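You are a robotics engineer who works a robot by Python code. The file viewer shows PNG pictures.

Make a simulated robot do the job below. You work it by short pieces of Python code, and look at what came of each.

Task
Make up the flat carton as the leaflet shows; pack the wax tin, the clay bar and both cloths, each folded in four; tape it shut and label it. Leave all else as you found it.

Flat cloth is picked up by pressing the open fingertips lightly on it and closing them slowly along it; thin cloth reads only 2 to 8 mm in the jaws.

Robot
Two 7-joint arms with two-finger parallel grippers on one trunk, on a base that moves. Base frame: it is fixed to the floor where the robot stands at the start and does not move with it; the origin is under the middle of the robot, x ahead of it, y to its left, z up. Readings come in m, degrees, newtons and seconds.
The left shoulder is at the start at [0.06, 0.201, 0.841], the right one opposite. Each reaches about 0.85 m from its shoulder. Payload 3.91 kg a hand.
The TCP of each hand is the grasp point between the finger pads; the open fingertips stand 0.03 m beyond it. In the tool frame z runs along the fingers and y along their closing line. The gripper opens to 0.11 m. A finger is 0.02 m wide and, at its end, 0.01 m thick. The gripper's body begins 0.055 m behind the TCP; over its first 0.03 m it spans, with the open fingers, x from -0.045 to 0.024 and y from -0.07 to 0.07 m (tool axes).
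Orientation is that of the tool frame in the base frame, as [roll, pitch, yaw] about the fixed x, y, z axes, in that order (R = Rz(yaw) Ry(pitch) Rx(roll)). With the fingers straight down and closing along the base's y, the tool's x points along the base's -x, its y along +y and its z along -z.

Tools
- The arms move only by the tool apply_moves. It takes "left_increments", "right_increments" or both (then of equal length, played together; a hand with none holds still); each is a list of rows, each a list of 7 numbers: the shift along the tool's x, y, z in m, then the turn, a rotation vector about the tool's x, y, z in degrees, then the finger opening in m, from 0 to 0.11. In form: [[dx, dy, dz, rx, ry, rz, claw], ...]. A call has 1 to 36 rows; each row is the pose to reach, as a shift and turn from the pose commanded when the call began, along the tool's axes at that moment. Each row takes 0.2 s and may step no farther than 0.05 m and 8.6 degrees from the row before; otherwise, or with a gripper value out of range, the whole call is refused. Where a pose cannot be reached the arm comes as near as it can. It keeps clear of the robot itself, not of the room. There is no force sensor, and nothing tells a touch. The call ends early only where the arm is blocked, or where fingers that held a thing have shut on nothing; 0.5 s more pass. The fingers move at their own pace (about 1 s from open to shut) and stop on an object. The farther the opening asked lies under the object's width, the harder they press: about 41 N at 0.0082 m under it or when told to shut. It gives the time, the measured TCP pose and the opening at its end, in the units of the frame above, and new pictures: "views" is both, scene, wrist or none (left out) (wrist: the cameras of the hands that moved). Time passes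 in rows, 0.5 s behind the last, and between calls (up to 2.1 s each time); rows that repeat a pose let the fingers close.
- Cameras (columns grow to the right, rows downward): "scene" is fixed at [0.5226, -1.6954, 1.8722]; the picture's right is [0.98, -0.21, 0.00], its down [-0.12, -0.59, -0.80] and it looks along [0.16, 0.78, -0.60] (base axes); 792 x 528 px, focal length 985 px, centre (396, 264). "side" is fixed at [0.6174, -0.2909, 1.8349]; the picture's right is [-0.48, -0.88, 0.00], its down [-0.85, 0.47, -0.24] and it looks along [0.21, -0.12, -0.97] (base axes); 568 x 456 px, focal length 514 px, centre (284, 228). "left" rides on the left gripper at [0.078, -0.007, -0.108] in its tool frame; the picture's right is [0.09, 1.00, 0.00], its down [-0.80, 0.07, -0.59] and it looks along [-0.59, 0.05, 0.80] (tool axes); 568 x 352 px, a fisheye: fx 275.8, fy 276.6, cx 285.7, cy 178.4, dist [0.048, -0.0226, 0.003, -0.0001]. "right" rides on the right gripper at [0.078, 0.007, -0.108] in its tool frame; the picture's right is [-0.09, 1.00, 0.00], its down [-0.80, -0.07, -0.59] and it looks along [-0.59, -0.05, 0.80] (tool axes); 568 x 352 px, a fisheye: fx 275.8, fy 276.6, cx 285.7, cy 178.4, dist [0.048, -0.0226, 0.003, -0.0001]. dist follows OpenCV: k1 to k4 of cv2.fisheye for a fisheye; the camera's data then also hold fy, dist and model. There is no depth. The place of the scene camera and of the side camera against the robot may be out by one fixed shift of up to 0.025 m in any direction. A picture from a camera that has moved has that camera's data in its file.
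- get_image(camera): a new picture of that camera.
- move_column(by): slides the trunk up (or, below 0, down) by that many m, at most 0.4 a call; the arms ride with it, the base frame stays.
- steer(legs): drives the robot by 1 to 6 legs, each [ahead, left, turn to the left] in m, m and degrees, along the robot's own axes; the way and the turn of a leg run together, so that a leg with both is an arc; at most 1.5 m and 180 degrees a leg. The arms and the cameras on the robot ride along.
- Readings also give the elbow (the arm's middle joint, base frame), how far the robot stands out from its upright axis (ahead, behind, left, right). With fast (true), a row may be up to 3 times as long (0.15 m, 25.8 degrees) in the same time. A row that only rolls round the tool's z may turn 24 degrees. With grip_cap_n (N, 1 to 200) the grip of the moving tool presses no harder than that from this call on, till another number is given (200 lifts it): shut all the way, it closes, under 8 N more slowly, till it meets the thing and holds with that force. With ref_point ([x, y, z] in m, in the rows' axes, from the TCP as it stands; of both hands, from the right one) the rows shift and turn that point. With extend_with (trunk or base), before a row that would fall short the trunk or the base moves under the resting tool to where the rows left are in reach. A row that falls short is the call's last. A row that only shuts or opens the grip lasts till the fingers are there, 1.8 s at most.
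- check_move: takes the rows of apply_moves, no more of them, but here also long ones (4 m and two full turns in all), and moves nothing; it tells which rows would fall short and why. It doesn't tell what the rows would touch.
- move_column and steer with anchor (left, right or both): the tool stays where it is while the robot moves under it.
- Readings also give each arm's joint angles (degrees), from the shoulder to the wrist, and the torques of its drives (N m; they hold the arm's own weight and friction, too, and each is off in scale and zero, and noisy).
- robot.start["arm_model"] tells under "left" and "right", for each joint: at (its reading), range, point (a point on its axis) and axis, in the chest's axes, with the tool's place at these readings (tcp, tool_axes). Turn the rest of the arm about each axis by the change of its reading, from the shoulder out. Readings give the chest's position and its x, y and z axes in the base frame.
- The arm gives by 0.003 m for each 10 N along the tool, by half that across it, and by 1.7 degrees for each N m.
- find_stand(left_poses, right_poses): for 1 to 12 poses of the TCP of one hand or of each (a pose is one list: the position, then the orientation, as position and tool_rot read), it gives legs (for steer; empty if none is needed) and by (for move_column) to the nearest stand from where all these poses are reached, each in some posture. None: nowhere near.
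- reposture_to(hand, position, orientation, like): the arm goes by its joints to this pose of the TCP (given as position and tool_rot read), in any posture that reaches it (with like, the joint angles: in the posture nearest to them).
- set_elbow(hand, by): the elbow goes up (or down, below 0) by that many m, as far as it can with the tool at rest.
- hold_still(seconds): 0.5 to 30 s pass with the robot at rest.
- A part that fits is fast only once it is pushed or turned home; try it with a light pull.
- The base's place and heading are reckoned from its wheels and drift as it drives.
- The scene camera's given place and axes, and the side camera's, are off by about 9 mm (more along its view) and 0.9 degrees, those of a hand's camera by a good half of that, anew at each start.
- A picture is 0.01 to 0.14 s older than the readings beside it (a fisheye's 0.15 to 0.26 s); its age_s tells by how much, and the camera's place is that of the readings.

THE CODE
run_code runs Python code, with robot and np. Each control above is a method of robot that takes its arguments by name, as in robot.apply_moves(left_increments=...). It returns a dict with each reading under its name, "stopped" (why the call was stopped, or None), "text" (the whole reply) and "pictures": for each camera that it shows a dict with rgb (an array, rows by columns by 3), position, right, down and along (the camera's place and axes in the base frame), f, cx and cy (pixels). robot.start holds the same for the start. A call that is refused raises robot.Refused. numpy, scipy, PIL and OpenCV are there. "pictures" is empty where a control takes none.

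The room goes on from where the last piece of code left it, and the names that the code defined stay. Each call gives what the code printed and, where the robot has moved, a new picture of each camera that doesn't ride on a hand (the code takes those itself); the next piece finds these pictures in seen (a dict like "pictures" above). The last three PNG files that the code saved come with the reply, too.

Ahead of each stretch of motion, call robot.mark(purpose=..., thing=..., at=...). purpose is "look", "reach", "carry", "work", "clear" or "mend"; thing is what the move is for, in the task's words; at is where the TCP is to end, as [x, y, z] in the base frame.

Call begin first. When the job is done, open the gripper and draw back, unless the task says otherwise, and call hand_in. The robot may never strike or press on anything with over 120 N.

Request:
begin()

```text
The code runs in /workdir/runs/start0.
clock: 0.0
left_position: [0.5132, 0.0359, 0.9383]
left_tool_rot: [180.0, 0.0, -179.8]
left_grip_width: 0.11
left_joint angles: [-33.8, 38.6, -7.8, 58.1, -12.9, 92.8, 27.9]
left_joint torques: [-5.26, -12.06, 0.69, -6.73, -0.04, -0.1, 0.1]
left_elbow: [0.235, 0.182, 1.129]
right_position: [0.3734, -0.3218, 1.0012]
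right_tool_rot: [179.9, -0.1, 179.9]
right_grip_width: 0.11
right_joint angles: [-1.5, 0.6, 1.0, 80.6, -20.3, 99.1, -0.6]
right_joint torques: [-1.74, -6.19, 2.07, -6.55, -0.04, 0.07, 0.02]
right_elbow: [0.064, -0.317, 1.158]
trunk travel left (down, up): [-0.285, 0.305]
robot x, y, heading: [0.0012, -0.0014, -0.0]
stands out: [0.56, 0.29, 0.3, 0.39]
chest position: [0.0014, -0.0006, 0.8404]
chest axes: [[1.0, 0.0, -0.0017], [0.0, 1.0, 0.0007], [0.0017, -0.0007, 1.0]]
at 0 s; pictures: scene, side
```

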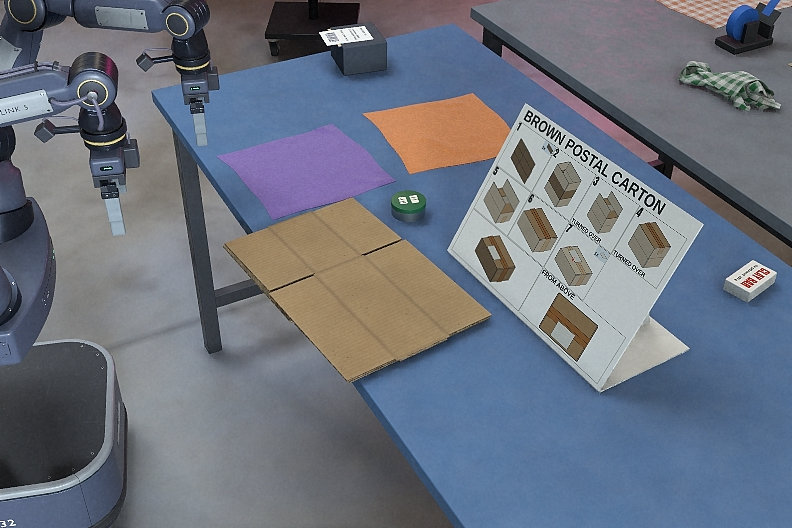

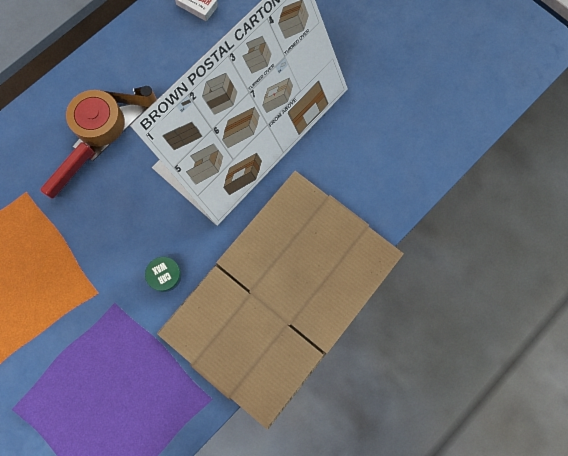

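```python
from PIL import Image
import json
print(robot.start.keys())
print(robot.start['text'])
print(robot.start['arm_model'])
P={}
for c in ['scene','side','left','right']:
    r=robot.get_image(camera=c)
    print(r.keys())
    p=r['pictures'][c]
    P[c]=p
    print(c,{k:v for k,v in p.items() if k!='rgb'})
    Image.fromarray(p['rgb']).save(f'{c}0.png')
im=Image.fromarray(P['scene']['rgb']).crop((430,90,720,400)).resize((1160,1240),Image.LANCZOS); im.save('z.png')
im=Image.fromarray(P['side']['rgb']).crop((30,0,370,240)).resize((1360,960),Image.LANCZOS); im.save('z2.png')
```

```text
dict_keys(['stopped', 'text', 'clock', 'left_position', 'left_tool_rot', 'left_grip_width', 'left_joint angles', 'left_joint torques', 'left_elbow', 'right_position', 'right_tool_rot', 'right_grip_width', 'right_joint angles', 'right_joint torques', 'right_elbow', 'trunk travel left (down, up)', 'robot x, y, heading', 'stands out', 'chest position', 'chest axes', 'pictures', 'arm_model'])
clock: 0.0
left_position: [0.5132, 0.0359, 0.9383]
left_tool_rot: [180.0, 0.0, -179.8]
left_grip_width: 0.11
left_joint angles: [-33.8, 38.6, -7.8, 58.1, -12.9, 92.8, 27.9]
left_joint torques: [-5.26, -12.06, 0.69, -6.73, -0.04, -0.1, 0.1]
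left_elbow: [0.235, 0.182, 1.129]
right_position: [0.3734, -0.3218, 1.0012]
right_tool_rot: [179.9, -0.1, 179.9]
right_grip_width: 0.11
right_joint angles: [-1.5, 0.6, 1.0, 80.6, -20.3, 99.1, -0.6]
right_joint torques: [-1.74, -6.19, 2.07, -6.55, -0.04, 0.07, 0.02]
right_elbow: [0.064, -0.317, 1.158]
trunk travel left (down, up): [-0.285, 0.305]
robot x, y, heading: [0.0012, -0.0014, -0.0]
stands out: [0.56, 0.29, 0.3, 0.39]
chest position: [0.0014, -0.0006, 0.8404]
chest axes: [[1.0, 0.0, -0.0017], [0.0, 1.0, 0.0007], [0.0017, -0.0007, 1.0]]
{'left': {'at': [-33.82, 38.65, -7.82, 58.1, -12.93, 92.75, 27.87], 'range': [[-129.0, 129.0], [-84.0, 118.0], [-147.0, 147.0], [2.0, 152.0], [-164.0, 164.0], [-115.0, 115.0], [-172.0, 172.0]], 'point': [[0.0589, 0.1467, -0.151], [0.0586, 0.202, 0.0002], [0.1111, 0.1961, 0.0867], [0.2335, 0.1823, 0.2887], [0.3218, 0.136, 0.2939], [0.5093, 0.0374, 0.3048], [0.5096, 0.0374, 0.2348]], 'axis': [[-0.0016, 0.3436, 0.9391], [0.5571, 0.7802, -0.2845], [-0.5174, 0.0582, -0.8538], [0.4636, 0.8576, -0.2225], [-0.8841, 0.4645, -0.0515], [0.4651, 0.8853, 0.001], [-0.0036, 0.0008, 1.0]], 'slides': [False, False, False, False, False, False, False], 'tcp': [0.5101, 0.0373, 0.0998], 'tool_axes': [[-1.0, -0.0026, -0.0036], [-0.0026, 1.0, -0.0008], [0.0036, -0.0008, -1.0]]}, 'right': {'at': [-1.47, 0.62, 0.98, 80.61, -20.3, 99.07, -0.61], 'range': [[-129.0, 129.0], [-84.0, 118.0], [-147.0, 147.0], [2.0, 152.0], [-164.0, 164.0], [-115.0, 115.0], [-172.0, 172.0]], 'point': [[0.0589, -0.1457, -0.1508], [0.0586, -0.2008, 0.0005], [0.0596, -0.2355, 0.0958], [0.0618, -0.3164, 0.3181], [0.1603, -0.3176, 0.334], [0.3698, -0.3203, 0.3678], [0.3699, -0.3203, 0.2978]], 'axis': [[0.0016, 0.3422, -0.9396], [-0.0262, 0.9393, 0.3421], [0.0093, -0.3419, 0.9397], [-0.0432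, 0.9387, 0.342], [0.9872, -0.0126, 0.1593], [0.0128, 0.9999, -0.0005], [0.0017, -0.0005, -1.0]], 'slides': [False, False, False, False, False, False, False], 'tcp': [0.3701, -0.3204, 0.1628], 'tool_axes': [[-1.0, 0.0022, -0.0017], [0.0022, 1.0, -0.0005], [0.0017, -0.0005, -1.0]]}}
dict_keys(['stopped', 'text', 'taken', 'pictures'])
scene {'position': array([ 0.5226, -1.6954,  1.8722]), 'right': array([ 0.9784, -0.2067,  0.    ]), 'down': array([-0.1247, -0.5906, -0.7973]), 'along': array([ 0.1648,  0.7801, -0.6036]), 'f': 985.3, 'cx': 396.0, 'cy': 264.0, 'age_s': 0.035}
dict_keys(['stopped', 'text', 'taken', 'pictures'])
side {'position': array([ 0.6174, -0.2909,  1.8349]), 'right': array([-0.4801, -0.8772,  0.    ]), 'down': array([-0.851 ,  0.4657, -0.2427]), 'along': array([ 0.2129, -0.1165, -0.9701]), 'f': 513.5, 'cx': 284.0, 'cy': 228.0, 'age_s': 0.025}
dict_keys(['stopped', 'text', 'taken', 'pictures'])
left {'position': array([0.4361, 0.0282, 1.0466]), 'right': array([-0.0911,  0.9959,  0.0012]), 'down': array([0.8002, 0.0725, 0.5955]), 'along': array([ 0.5929,  0.0552, -0.8034]), 'f': 275.8, 'cx': 285.7, 'cy': 178.4, 'fy': 276.6, 'dist': array([ 0.048 , -0.0226,  0.003 , -0.0001]), 'model': 'fisheye', 'age_s': 0.18}
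dict_keys(['stopped', 'text', 'taken', 'pictures'])
right {'position': array([ 0.2958, -0.3139,  1.1103]), 'right': array([0.0896, 0.9959, 0.0016]), 'down': array([ 0.8014, -0.0731,  0.5937]), 'along': array([ 0.5915, -0.052 , -0.8047]), 'f': 275.8, 'cx': 285.7, 'cy': 178.4, 'fy': 276.6, 'dist': array([ 0.048 , -0.0226,  0.003 , -0.0001]), 'model': 'fisheye', 'age_s': 0.203}
at 0 s; pictures: right0.png, z.png, z2.png
```

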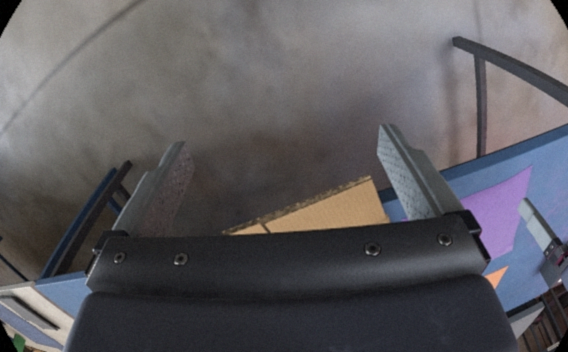

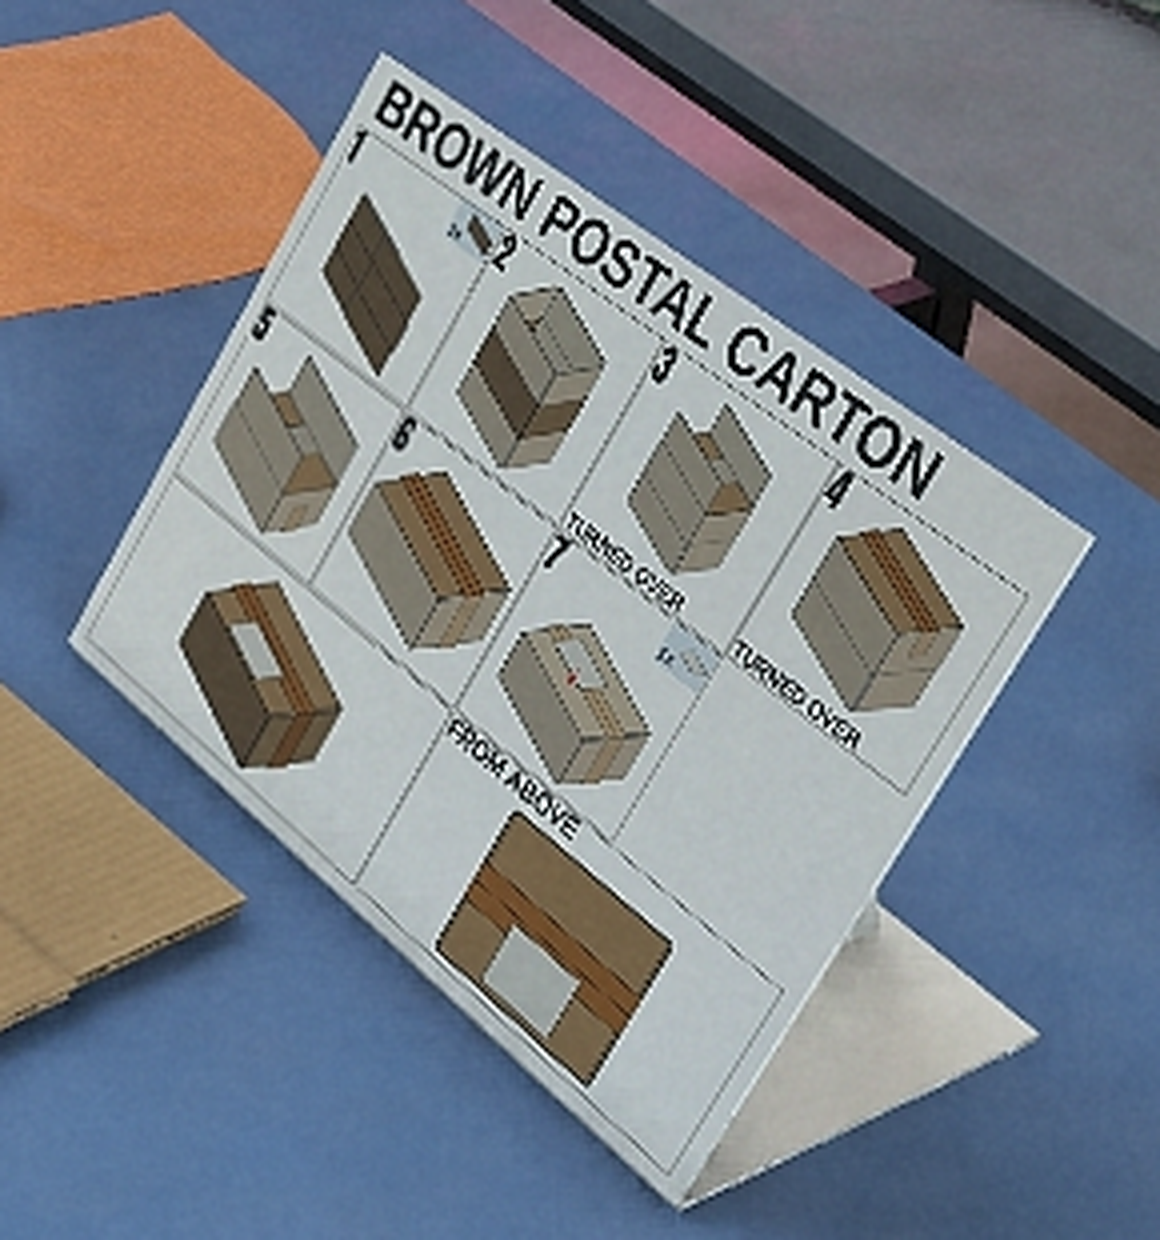

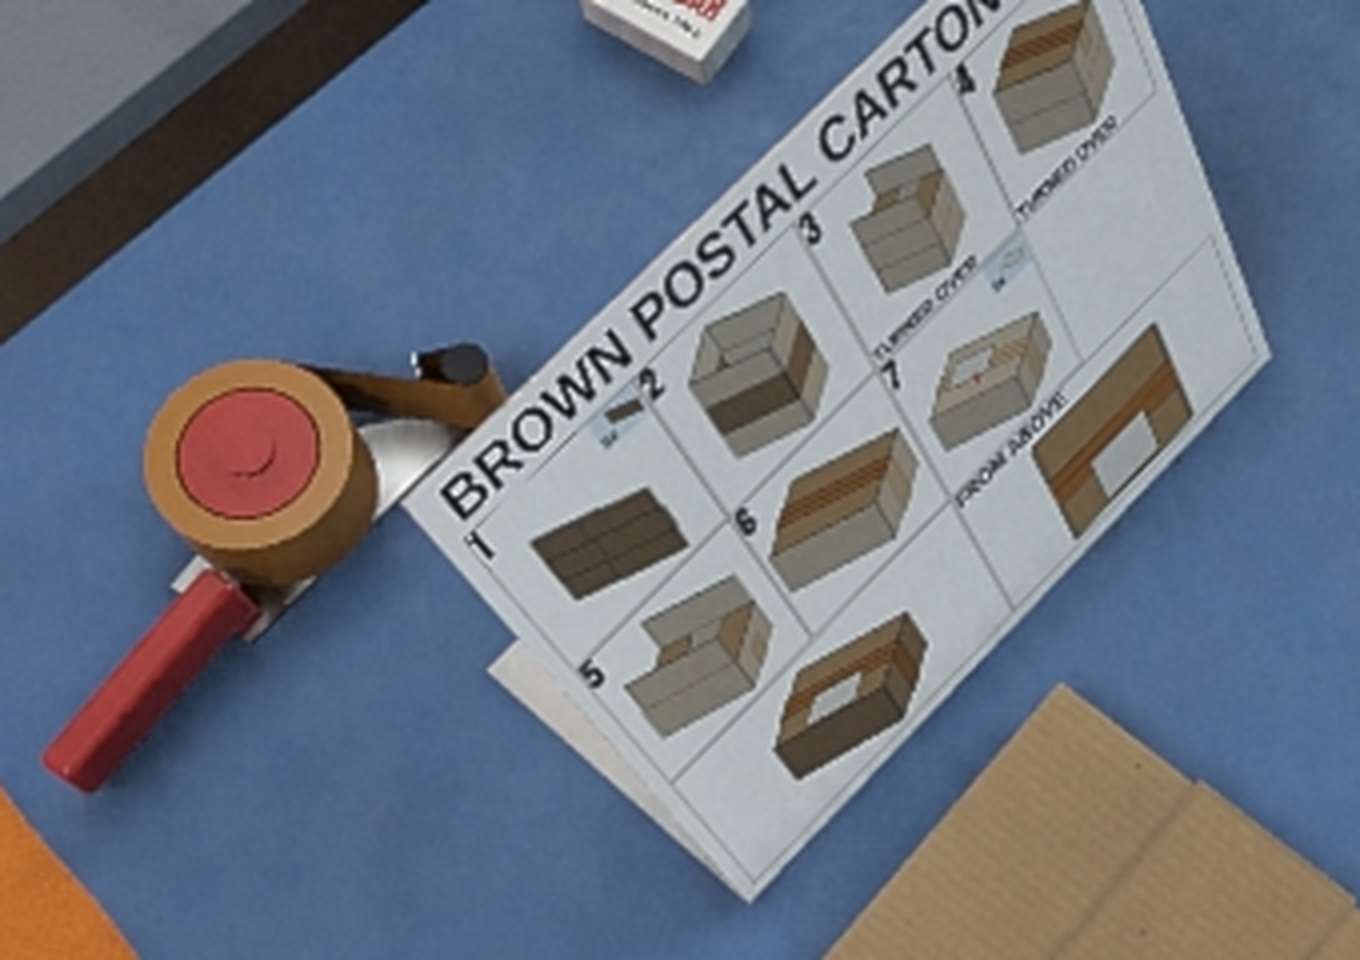

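```python
import cv2
from scipy.spatial.transform import Rotation as Rot
np.set_printoptions(precision=4,suppress=True,linewidth=150)
def ray(p,u,v):
    if p.get('model')=='fisheye':
        K=np.array([[p['f'],0,p['cx']],[0,p['fy'],p['cy']],[0,0,1]])
        xy=cv2.fisheye.undistortPoints(np.array([[[u,v]]],float),K,np.array(p['dist'],float))[0,0]
        x,y=xy
    else:
        x=(u-p['cx'])/p['f']; y=(v-p['cy'])/p['f']
    d=x*np.array(p['right'])+y*np.array(p['down'])+np.array(p['along'])
    return np.array(p['position'],float),d/np.linalg.norm(d)
def onz(p,u,v,z):
    o,d=ray(p,u,v); return o+d*(z-o[2])/d[2]
def tri(*obs):
    A=np.zeros((3,3));b=np.zeros(3);rs=[]
    for p,u,v in obs:
        o,d=ray(p,u,v);M=np.eye(3)-np.outer(d,d);A+=M;b+=M@o;rs.append((o,M))
    X=np.linalg.solve(A,b)
    return X,[float(np.linalg.norm(M@(X-o))) for o,M in rs]
def proj(p,X):
    X=np.atleast_2d(np.array(X,float))-np.array(p['position'])
    c=np.stack([X@np.array(p['right']),X@np.array(p['down']),X@np.array(p['along'])],1)
    if p.get('model')=='fisheye':
        r=np.hypot(c[:,0],c[:,1]);th=np.arctan2(r,c[:,2]);k=p['dist']
        td=th*(1+k[0]*th**2+k[1]*th**4+k[2]*th**6+k[3]*th**8)
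        s=td/np.maximum(r,1e-9)
        return np.stack([p['f']*c[:,0]*s+p['cx'],p['fy']*c[:,1]*s+p['cy']],1)
    return np.stack([p['f']*c[:,0]/c[:,2]+p['cx'],p['f']*c[:,1]/c[:,2]+p['cy']],1)
def avg(cam,n=6):
    ps=[robot.get_image(camera=cam)['pictures'][cam] for i in range(n)]
    p=dict(ps[-1]); p['rgb']=np.mean([q['rgb'].astype(float) for q in ps],0).round().astype(np.uint8)
    return p
def zoom(p,box,s,name,grid=True,pts=None):
    from PIL import ImageDraw
    x0,y0,x1,y1=box
    im=Image.fromarray(p['rgb']).crop(box).resize((int((x1-x0)*s),int((y1-y0)*s)),Image.BICUBIC)
    d=ImageDraw.Draw(im)
    if grid:
        st=10 if s>=6 else 20 if s>=3 else 50
        for x in range((x0//st+1)*st,x1,st):
            X=(x-x0+.5)*s; d.line([(X,0),(X,8)],fill=(255,255,0)); d.text((X+2,8),str(x),fill=(255,255,0))
        for y in range((y0//st+1)*st,y1,st):
            Y=(y-y0+.5)*s; d.line([(0,Y),(8,Y)],fill=(255,255,0)); d.text((10,Y-5),str(y),fill=(255,255,0))
    if pts is not None:
        for u,v in pts:
            X=(u-x0+.5)*s;Y=(v-y0+.5)*s
            d.ellipse([X-3,Y-3,X+3,Y+3],outline=(255,0,0))
    im.save(name)
S=avg('scene',10);D=avg('side',10)
src=np.float32([[526,103.5],[704,224.5],[600.5,391.5],[447.5,249.5]])
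dst=np.float32([[0,0],[1400,0],[1400,1050],[0,1050]])
H=cv2.getPerspectiveTransform(src,dst)
Image.fromarray(cv2.warpPerspective(S['rgb'],H,(1400,1050),flags=cv2.INTER_CUBIC)).save('leaf.png')
zoom(S,(200,170,520,400),4,'z.png')
zoom(D,(140,150,420,440),4,'z2.png')
```

```text
at 0 s; pictures: leaf.png, z.png, z2.png
```

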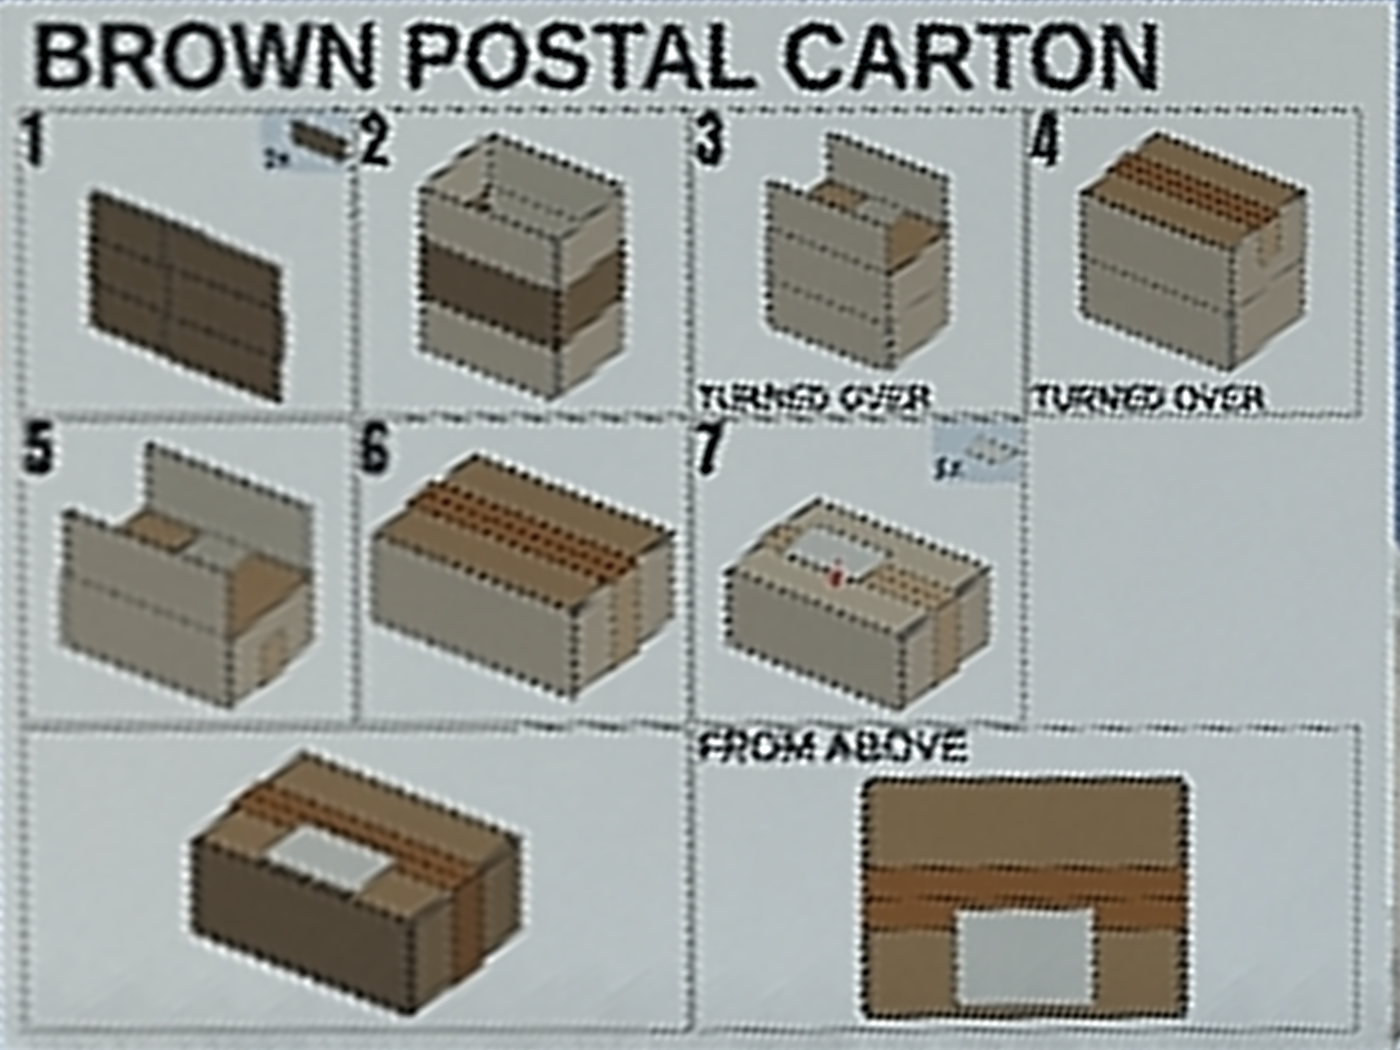

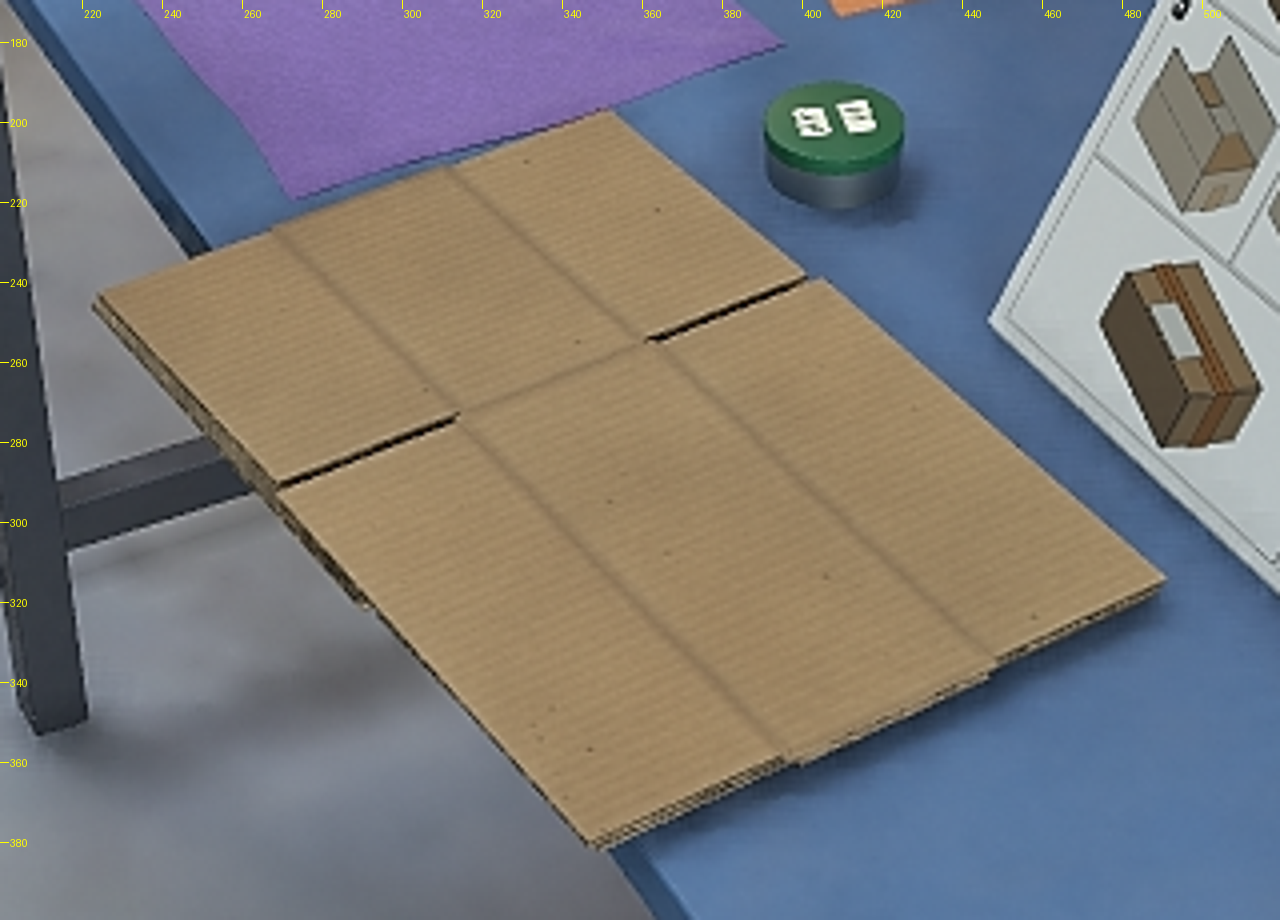

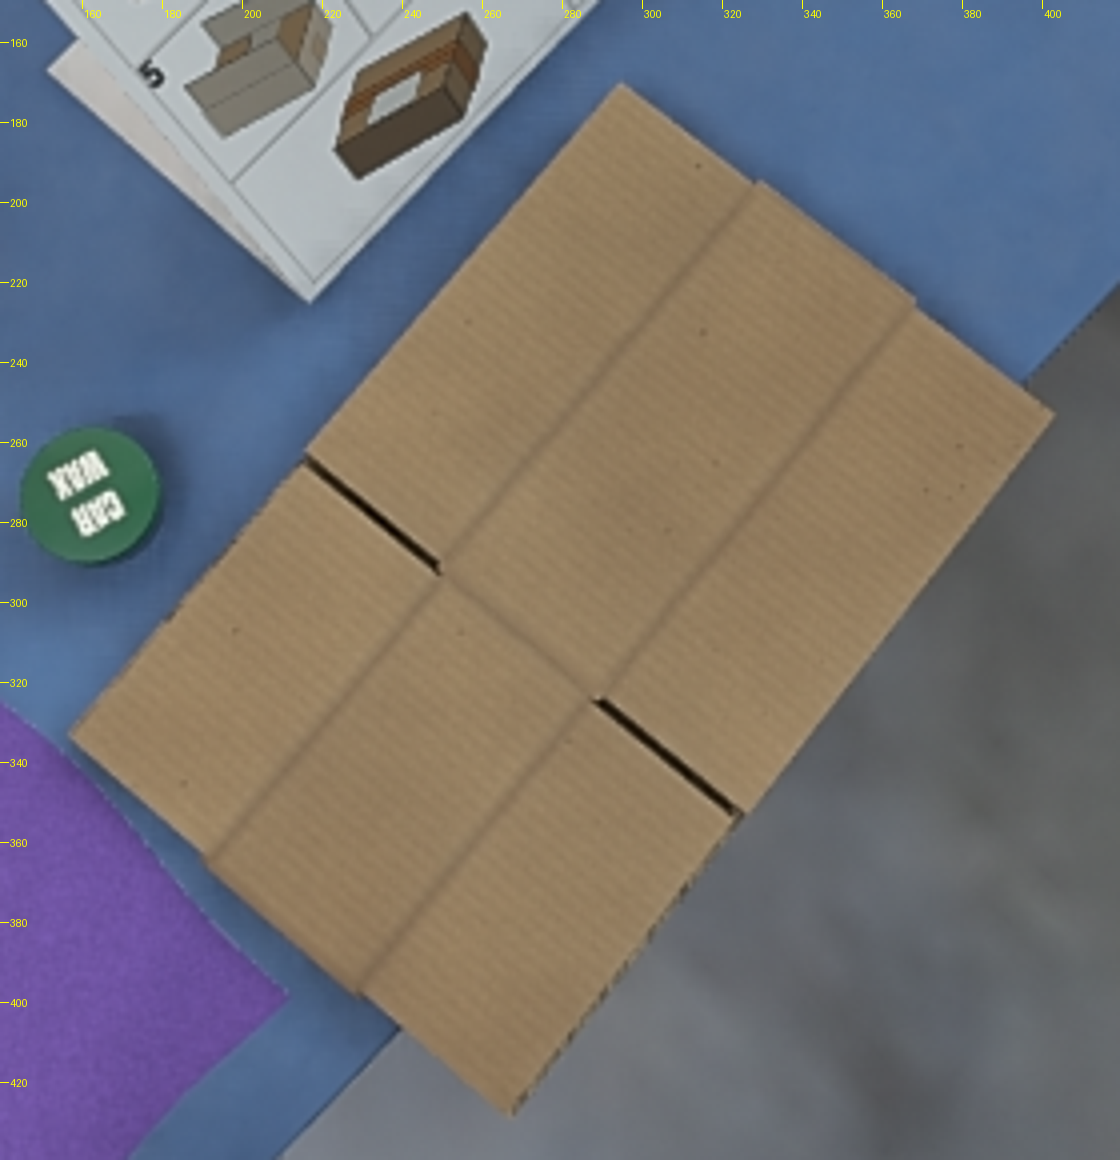

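View /workdir/runs/start0/left0.png

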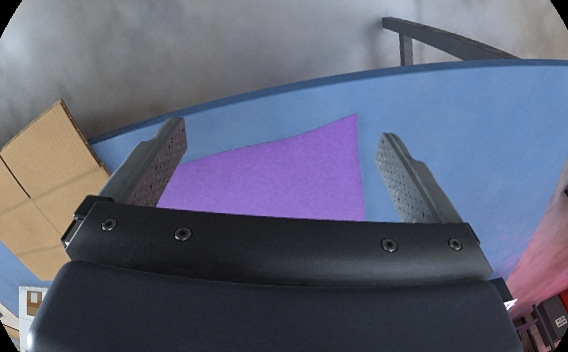

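```python
pairs={
'c_nearL':((223.5,243),(267.5,427.5)),
'c_farL':((351.5,197),(156.5,333)),
'c_farR':((490.5,314),(295,170)),
'c_nearR':((348,380),(403,252.5)),
'slot_near_in':((313.5,273.5),(288,324.5)),
'slot_far_in':((361.5,254.5),(249.5,292)),
'slot_near_out':((269,291),(324,353)),
'slot_far_out':((402,239),(215.5,263.5)),
'Rn':((397,358.5),(368,224.5)),
'Rf':((447,335.5),(329.5,194.5)),
'Ln':((267.5,227),(229,397.5)),
'Lf':((311,210.5),(190.5,364.5)),
'tin':((408,199.5),(161.5,273.5)),
'purp_nearR':((273,219),(212,398)),
'purp_farR':((395.5,181),(116,304)),
'purp_farL':((331,124),(12,410)),
'or_nearR':((410,173.5),(98,293)),
'leafL':((447,249.5),(217,225)),
'leafR':((600.5,391.5),(347.5,89)),
'leafTL':((526,103.5),(130,125)),
}
for k,(a,b) in pairs.items():
    X,e=tri((S,*a),(D,*b)); print(k,X,np.round(e,4))
zoom(S,(140,0,540,240),3.5,'z.png')
zoom(S,(300,10,410,90),10,'z2.png')
zoom(D,(30,60,180,210),8,'z3.png')
```

```text
c_nearL [ 0.5175 -0.202   0.815 ] [0.0019 0.0019]
c_farL [ 0.7739 -0.0936  0.8117] [0.0021 0.0021]
c_farR [ 0.9393 -0.4943  0.8134] [0.0018 0.0018]
c_nearR [ 0.6796 -0.6006  0.8127] [0.0014 0.0014]
slot_near_in [ 0.6653 -0.3267  0.8155] [0.0015 0.0015]
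slot_far_in [ 0.7575 -0.2903  0.8165] [0.0015 0.0015]
slot_near_out [ 0.5841 -0.3615  0.8167] [0.002 0.002]
slot_far_out [ 0.8402 -0.257   0.8156] [0.0025 0.0025]
Rn [ 0.7638 -0.5685  0.8127] [0.0015 0.0015]
Rf [ 0.8563 -0.5311  0.8128] [0.003 0.003]
Ln [ 0.6006 -0.1631  0.8121] [0.0006 0.0006]
Lf [ 0.689  -0.1258  0.8126] [0.0016 0.0016]
tin [ 0.8719 -0.1553  0.8319] [0.0004 0.0004]
purp_nearR [ 0.6146 -0.1339  0.8087] [0.0013 0.0013]
purp_farR [ 0.8685 -0.046   0.8059] [0.0015 0.0015]
purp_farL [0.7783 0.2076 0.8091] [0.0001 0.0001]
or_nearR [ 0.9048 -0.0233  0.8055] [0.0003 0.0003]
leafL [ 0.9141 -0.2959  0.8078] [0.0007 0.0007]
leafR [ 1.0566 -0.6927  0.7997] [0.0002 0.0002]
leafTL [ 1.0589 -0.2464  1.0637] [0.0001 0.0001]
at 0 s; pictures: z.png, z2.png, z3.png
```

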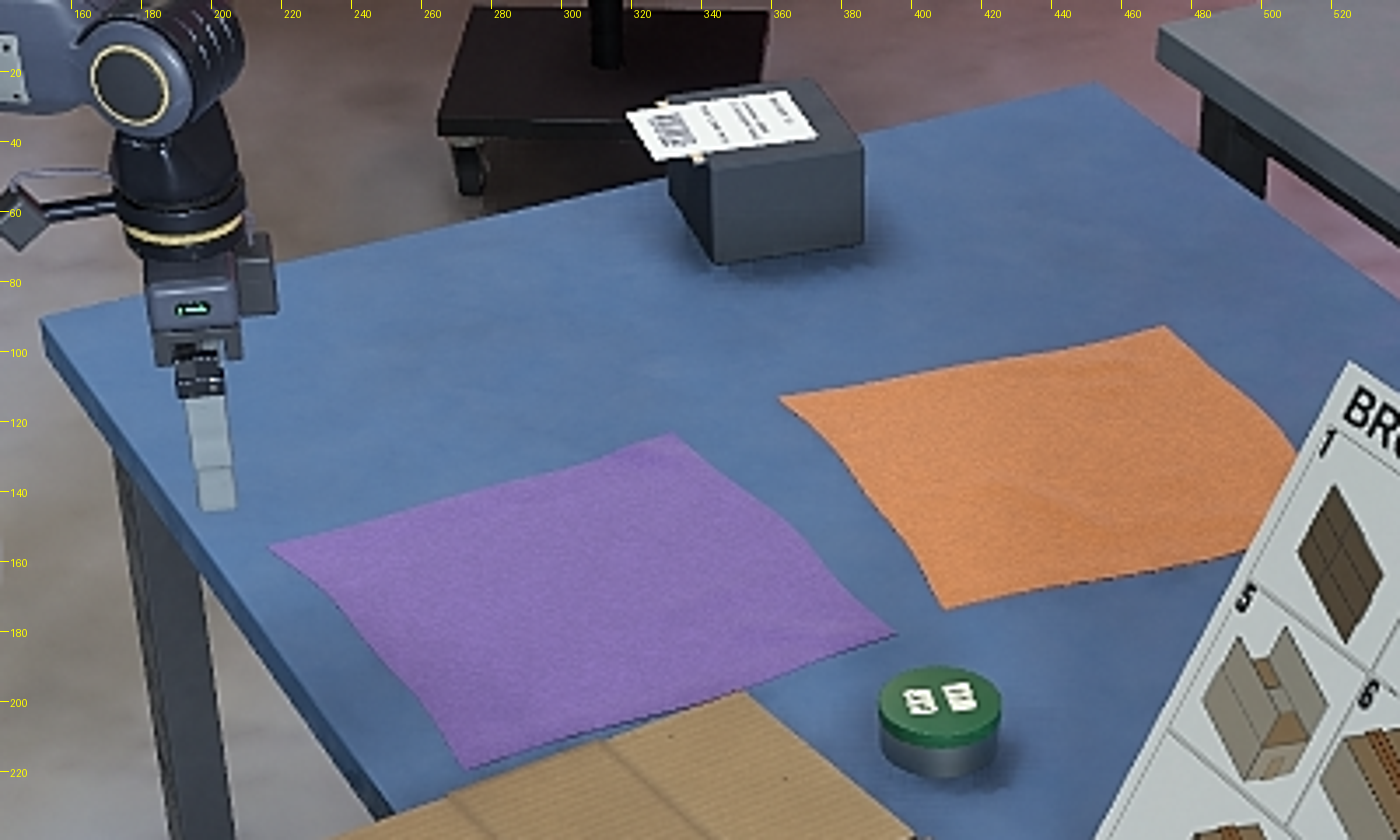

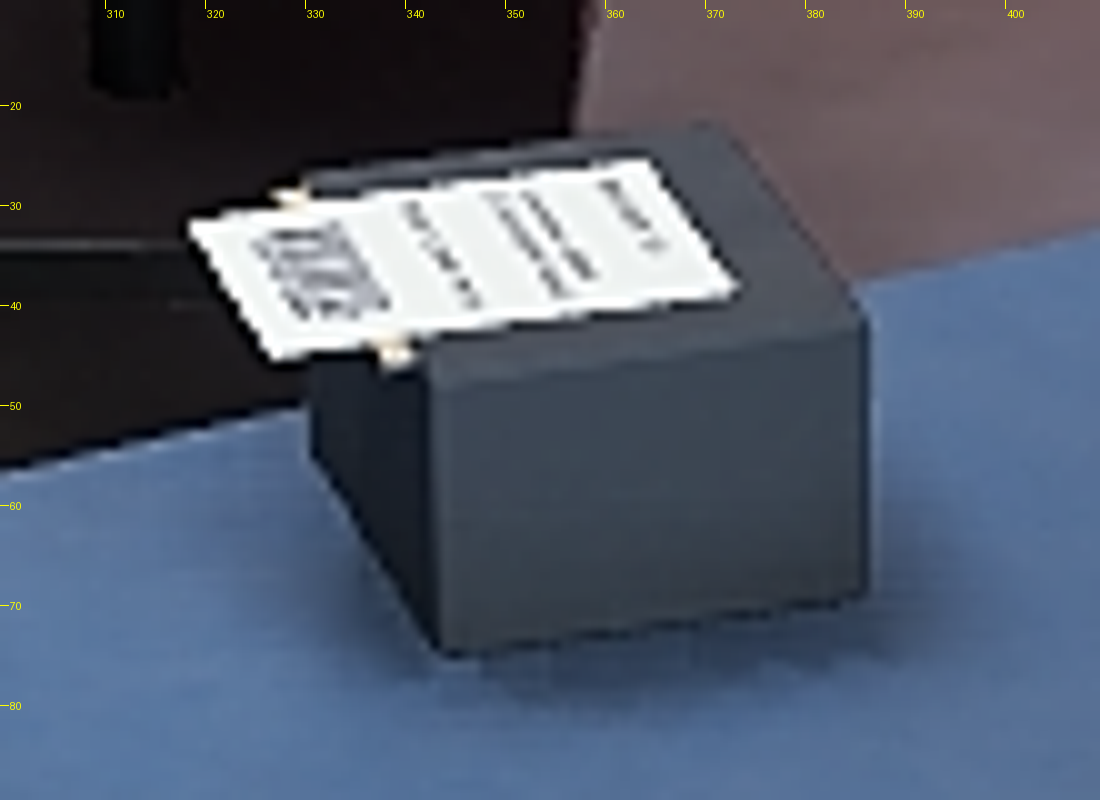

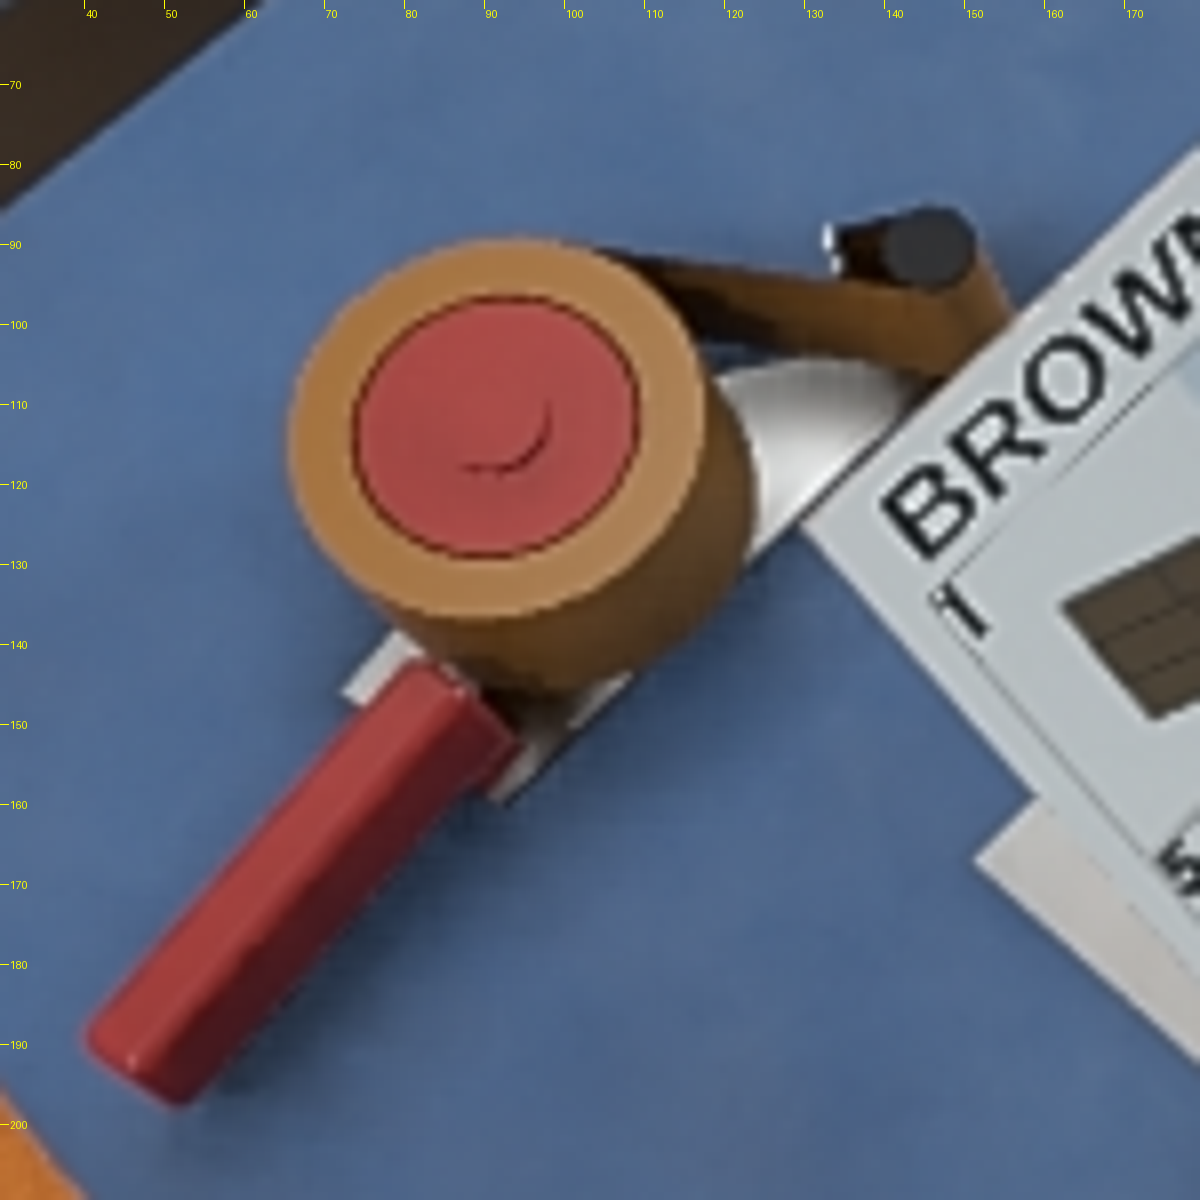

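```python
L0=avg('left',8);R0=avg('right',8)
zoom(L0,(0,40,400,300),3.5,'z.png')
zoom(R0,(200,110,568,320),4,'z2.png')
st=robot.start
def pose_of(r,h):
    return np.array(r[h+'_position'],float),Rot.from_euler('xyz',r[h+'_tool_rot'],degrees=True).as_matrix()
pts=[]
for h in ['left','right']:
    p,R=pose_of(st,h)
    for sx in(-.01,.01):
        for y in (-.065,-.055,.055,.065):
            pts.append(p+R@np.array([sx,y,.03]))
pts=np.array(pts);uv=proj(S,pts);print(uv)
zoom(S,(80,80,240,250),7,'z3.png',pts=uv)
```

```text
[[216.0864 151.0518]
 [215.733  148.4405]
 [212.0297 121.0766]
 [211.7089 118.7063]
 [205.5094 152.1801]
 [205.1991 149.5595]
 [201.9476 122.1005]
 [201.666  119.7221]
 [136.0024 240.3364]
 [136.0066 236.6899]
 [136.05   198.8727]
 [136.0538 195.6304]
 [122.9102 241.8519]
 [122.9804 238.1901]
 [123.7082 200.2178]
 [123.7705 196.9627]]
at 0 s; pictures: z.png, z2.png, z3.png
```

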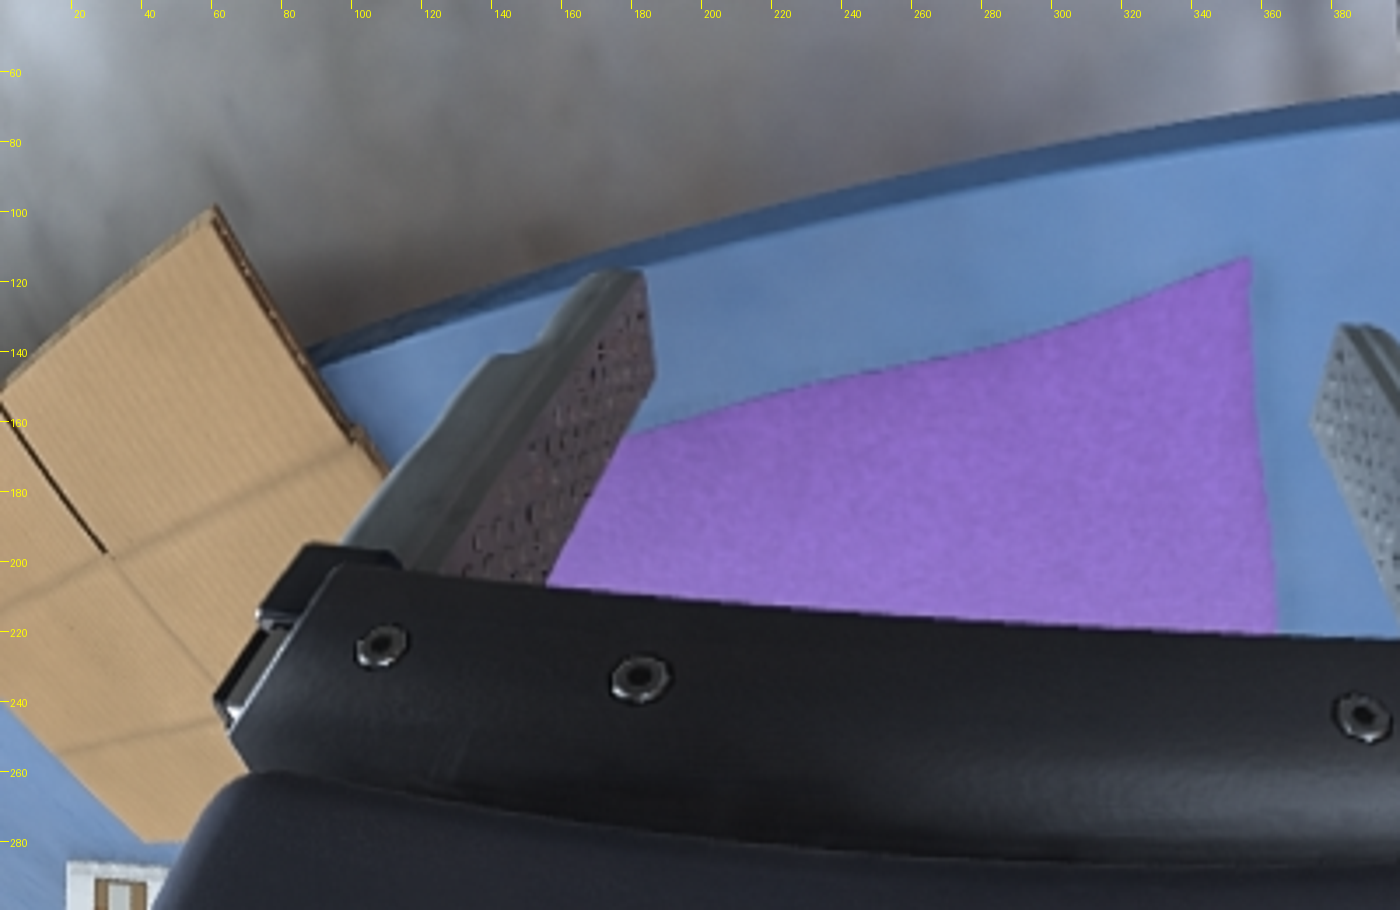

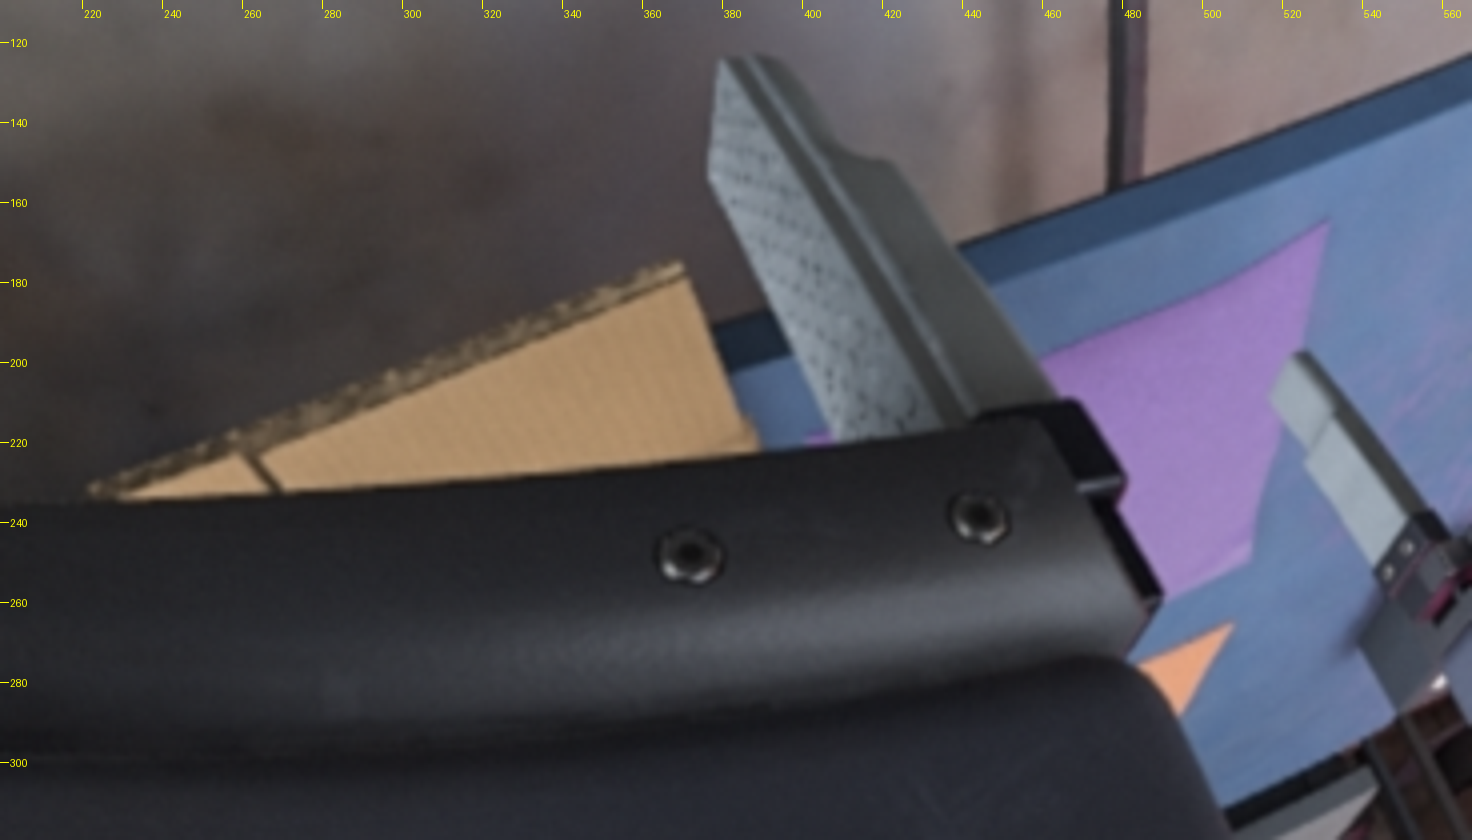

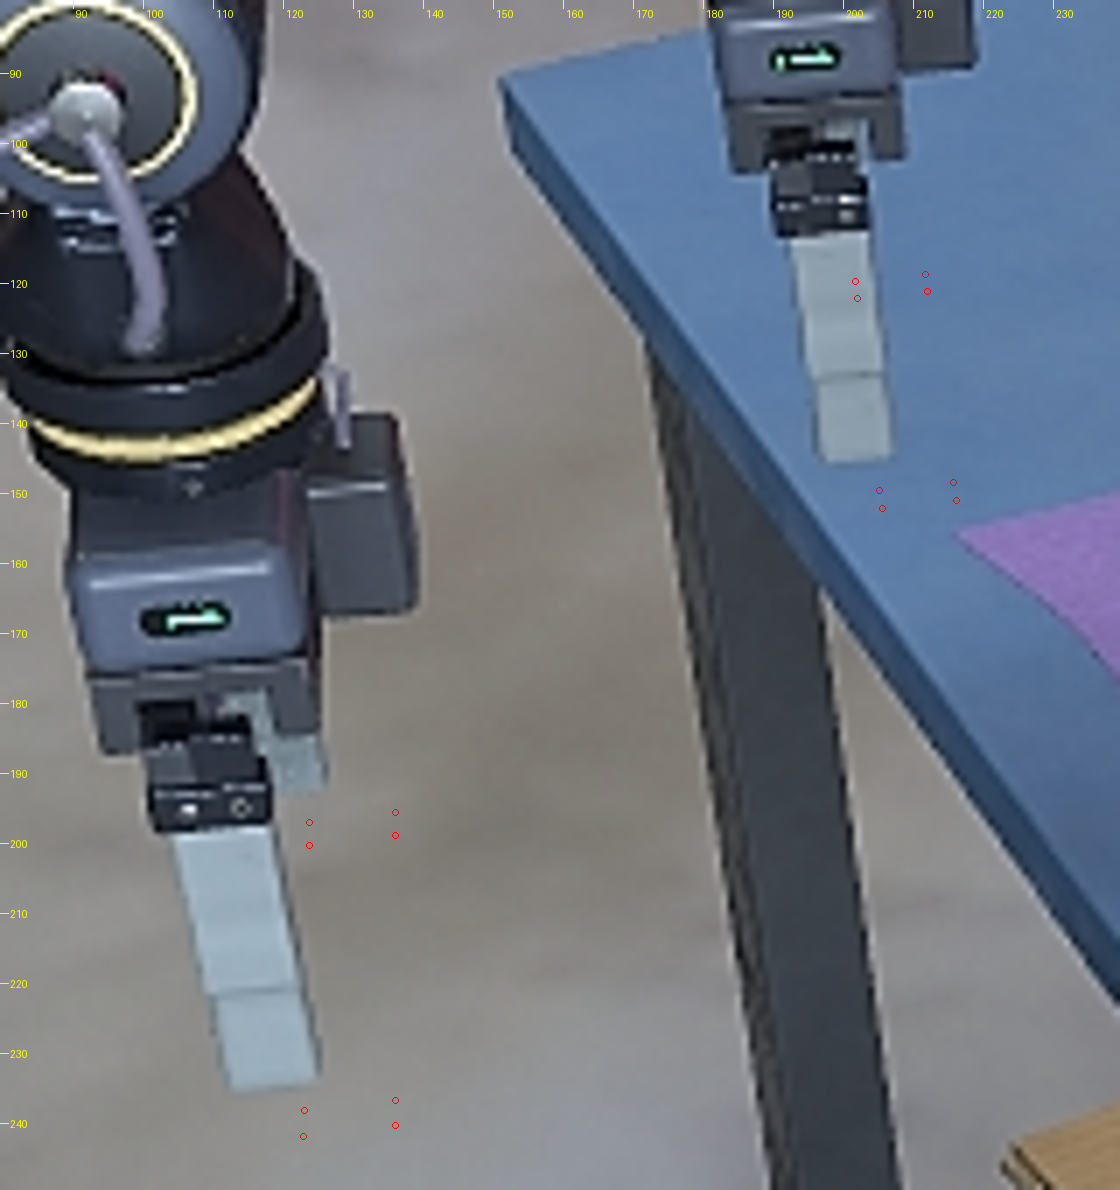

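```python
zoom(R0,(90,100,230,260),7,'z.png')
zoom(S,(690,230,792,330),9,'z2.png')
zoom(D,(0,170,250,456),4,'z3.png')
```

```text
at 0 s; pictures: z.png, z2.png, z3.png
```

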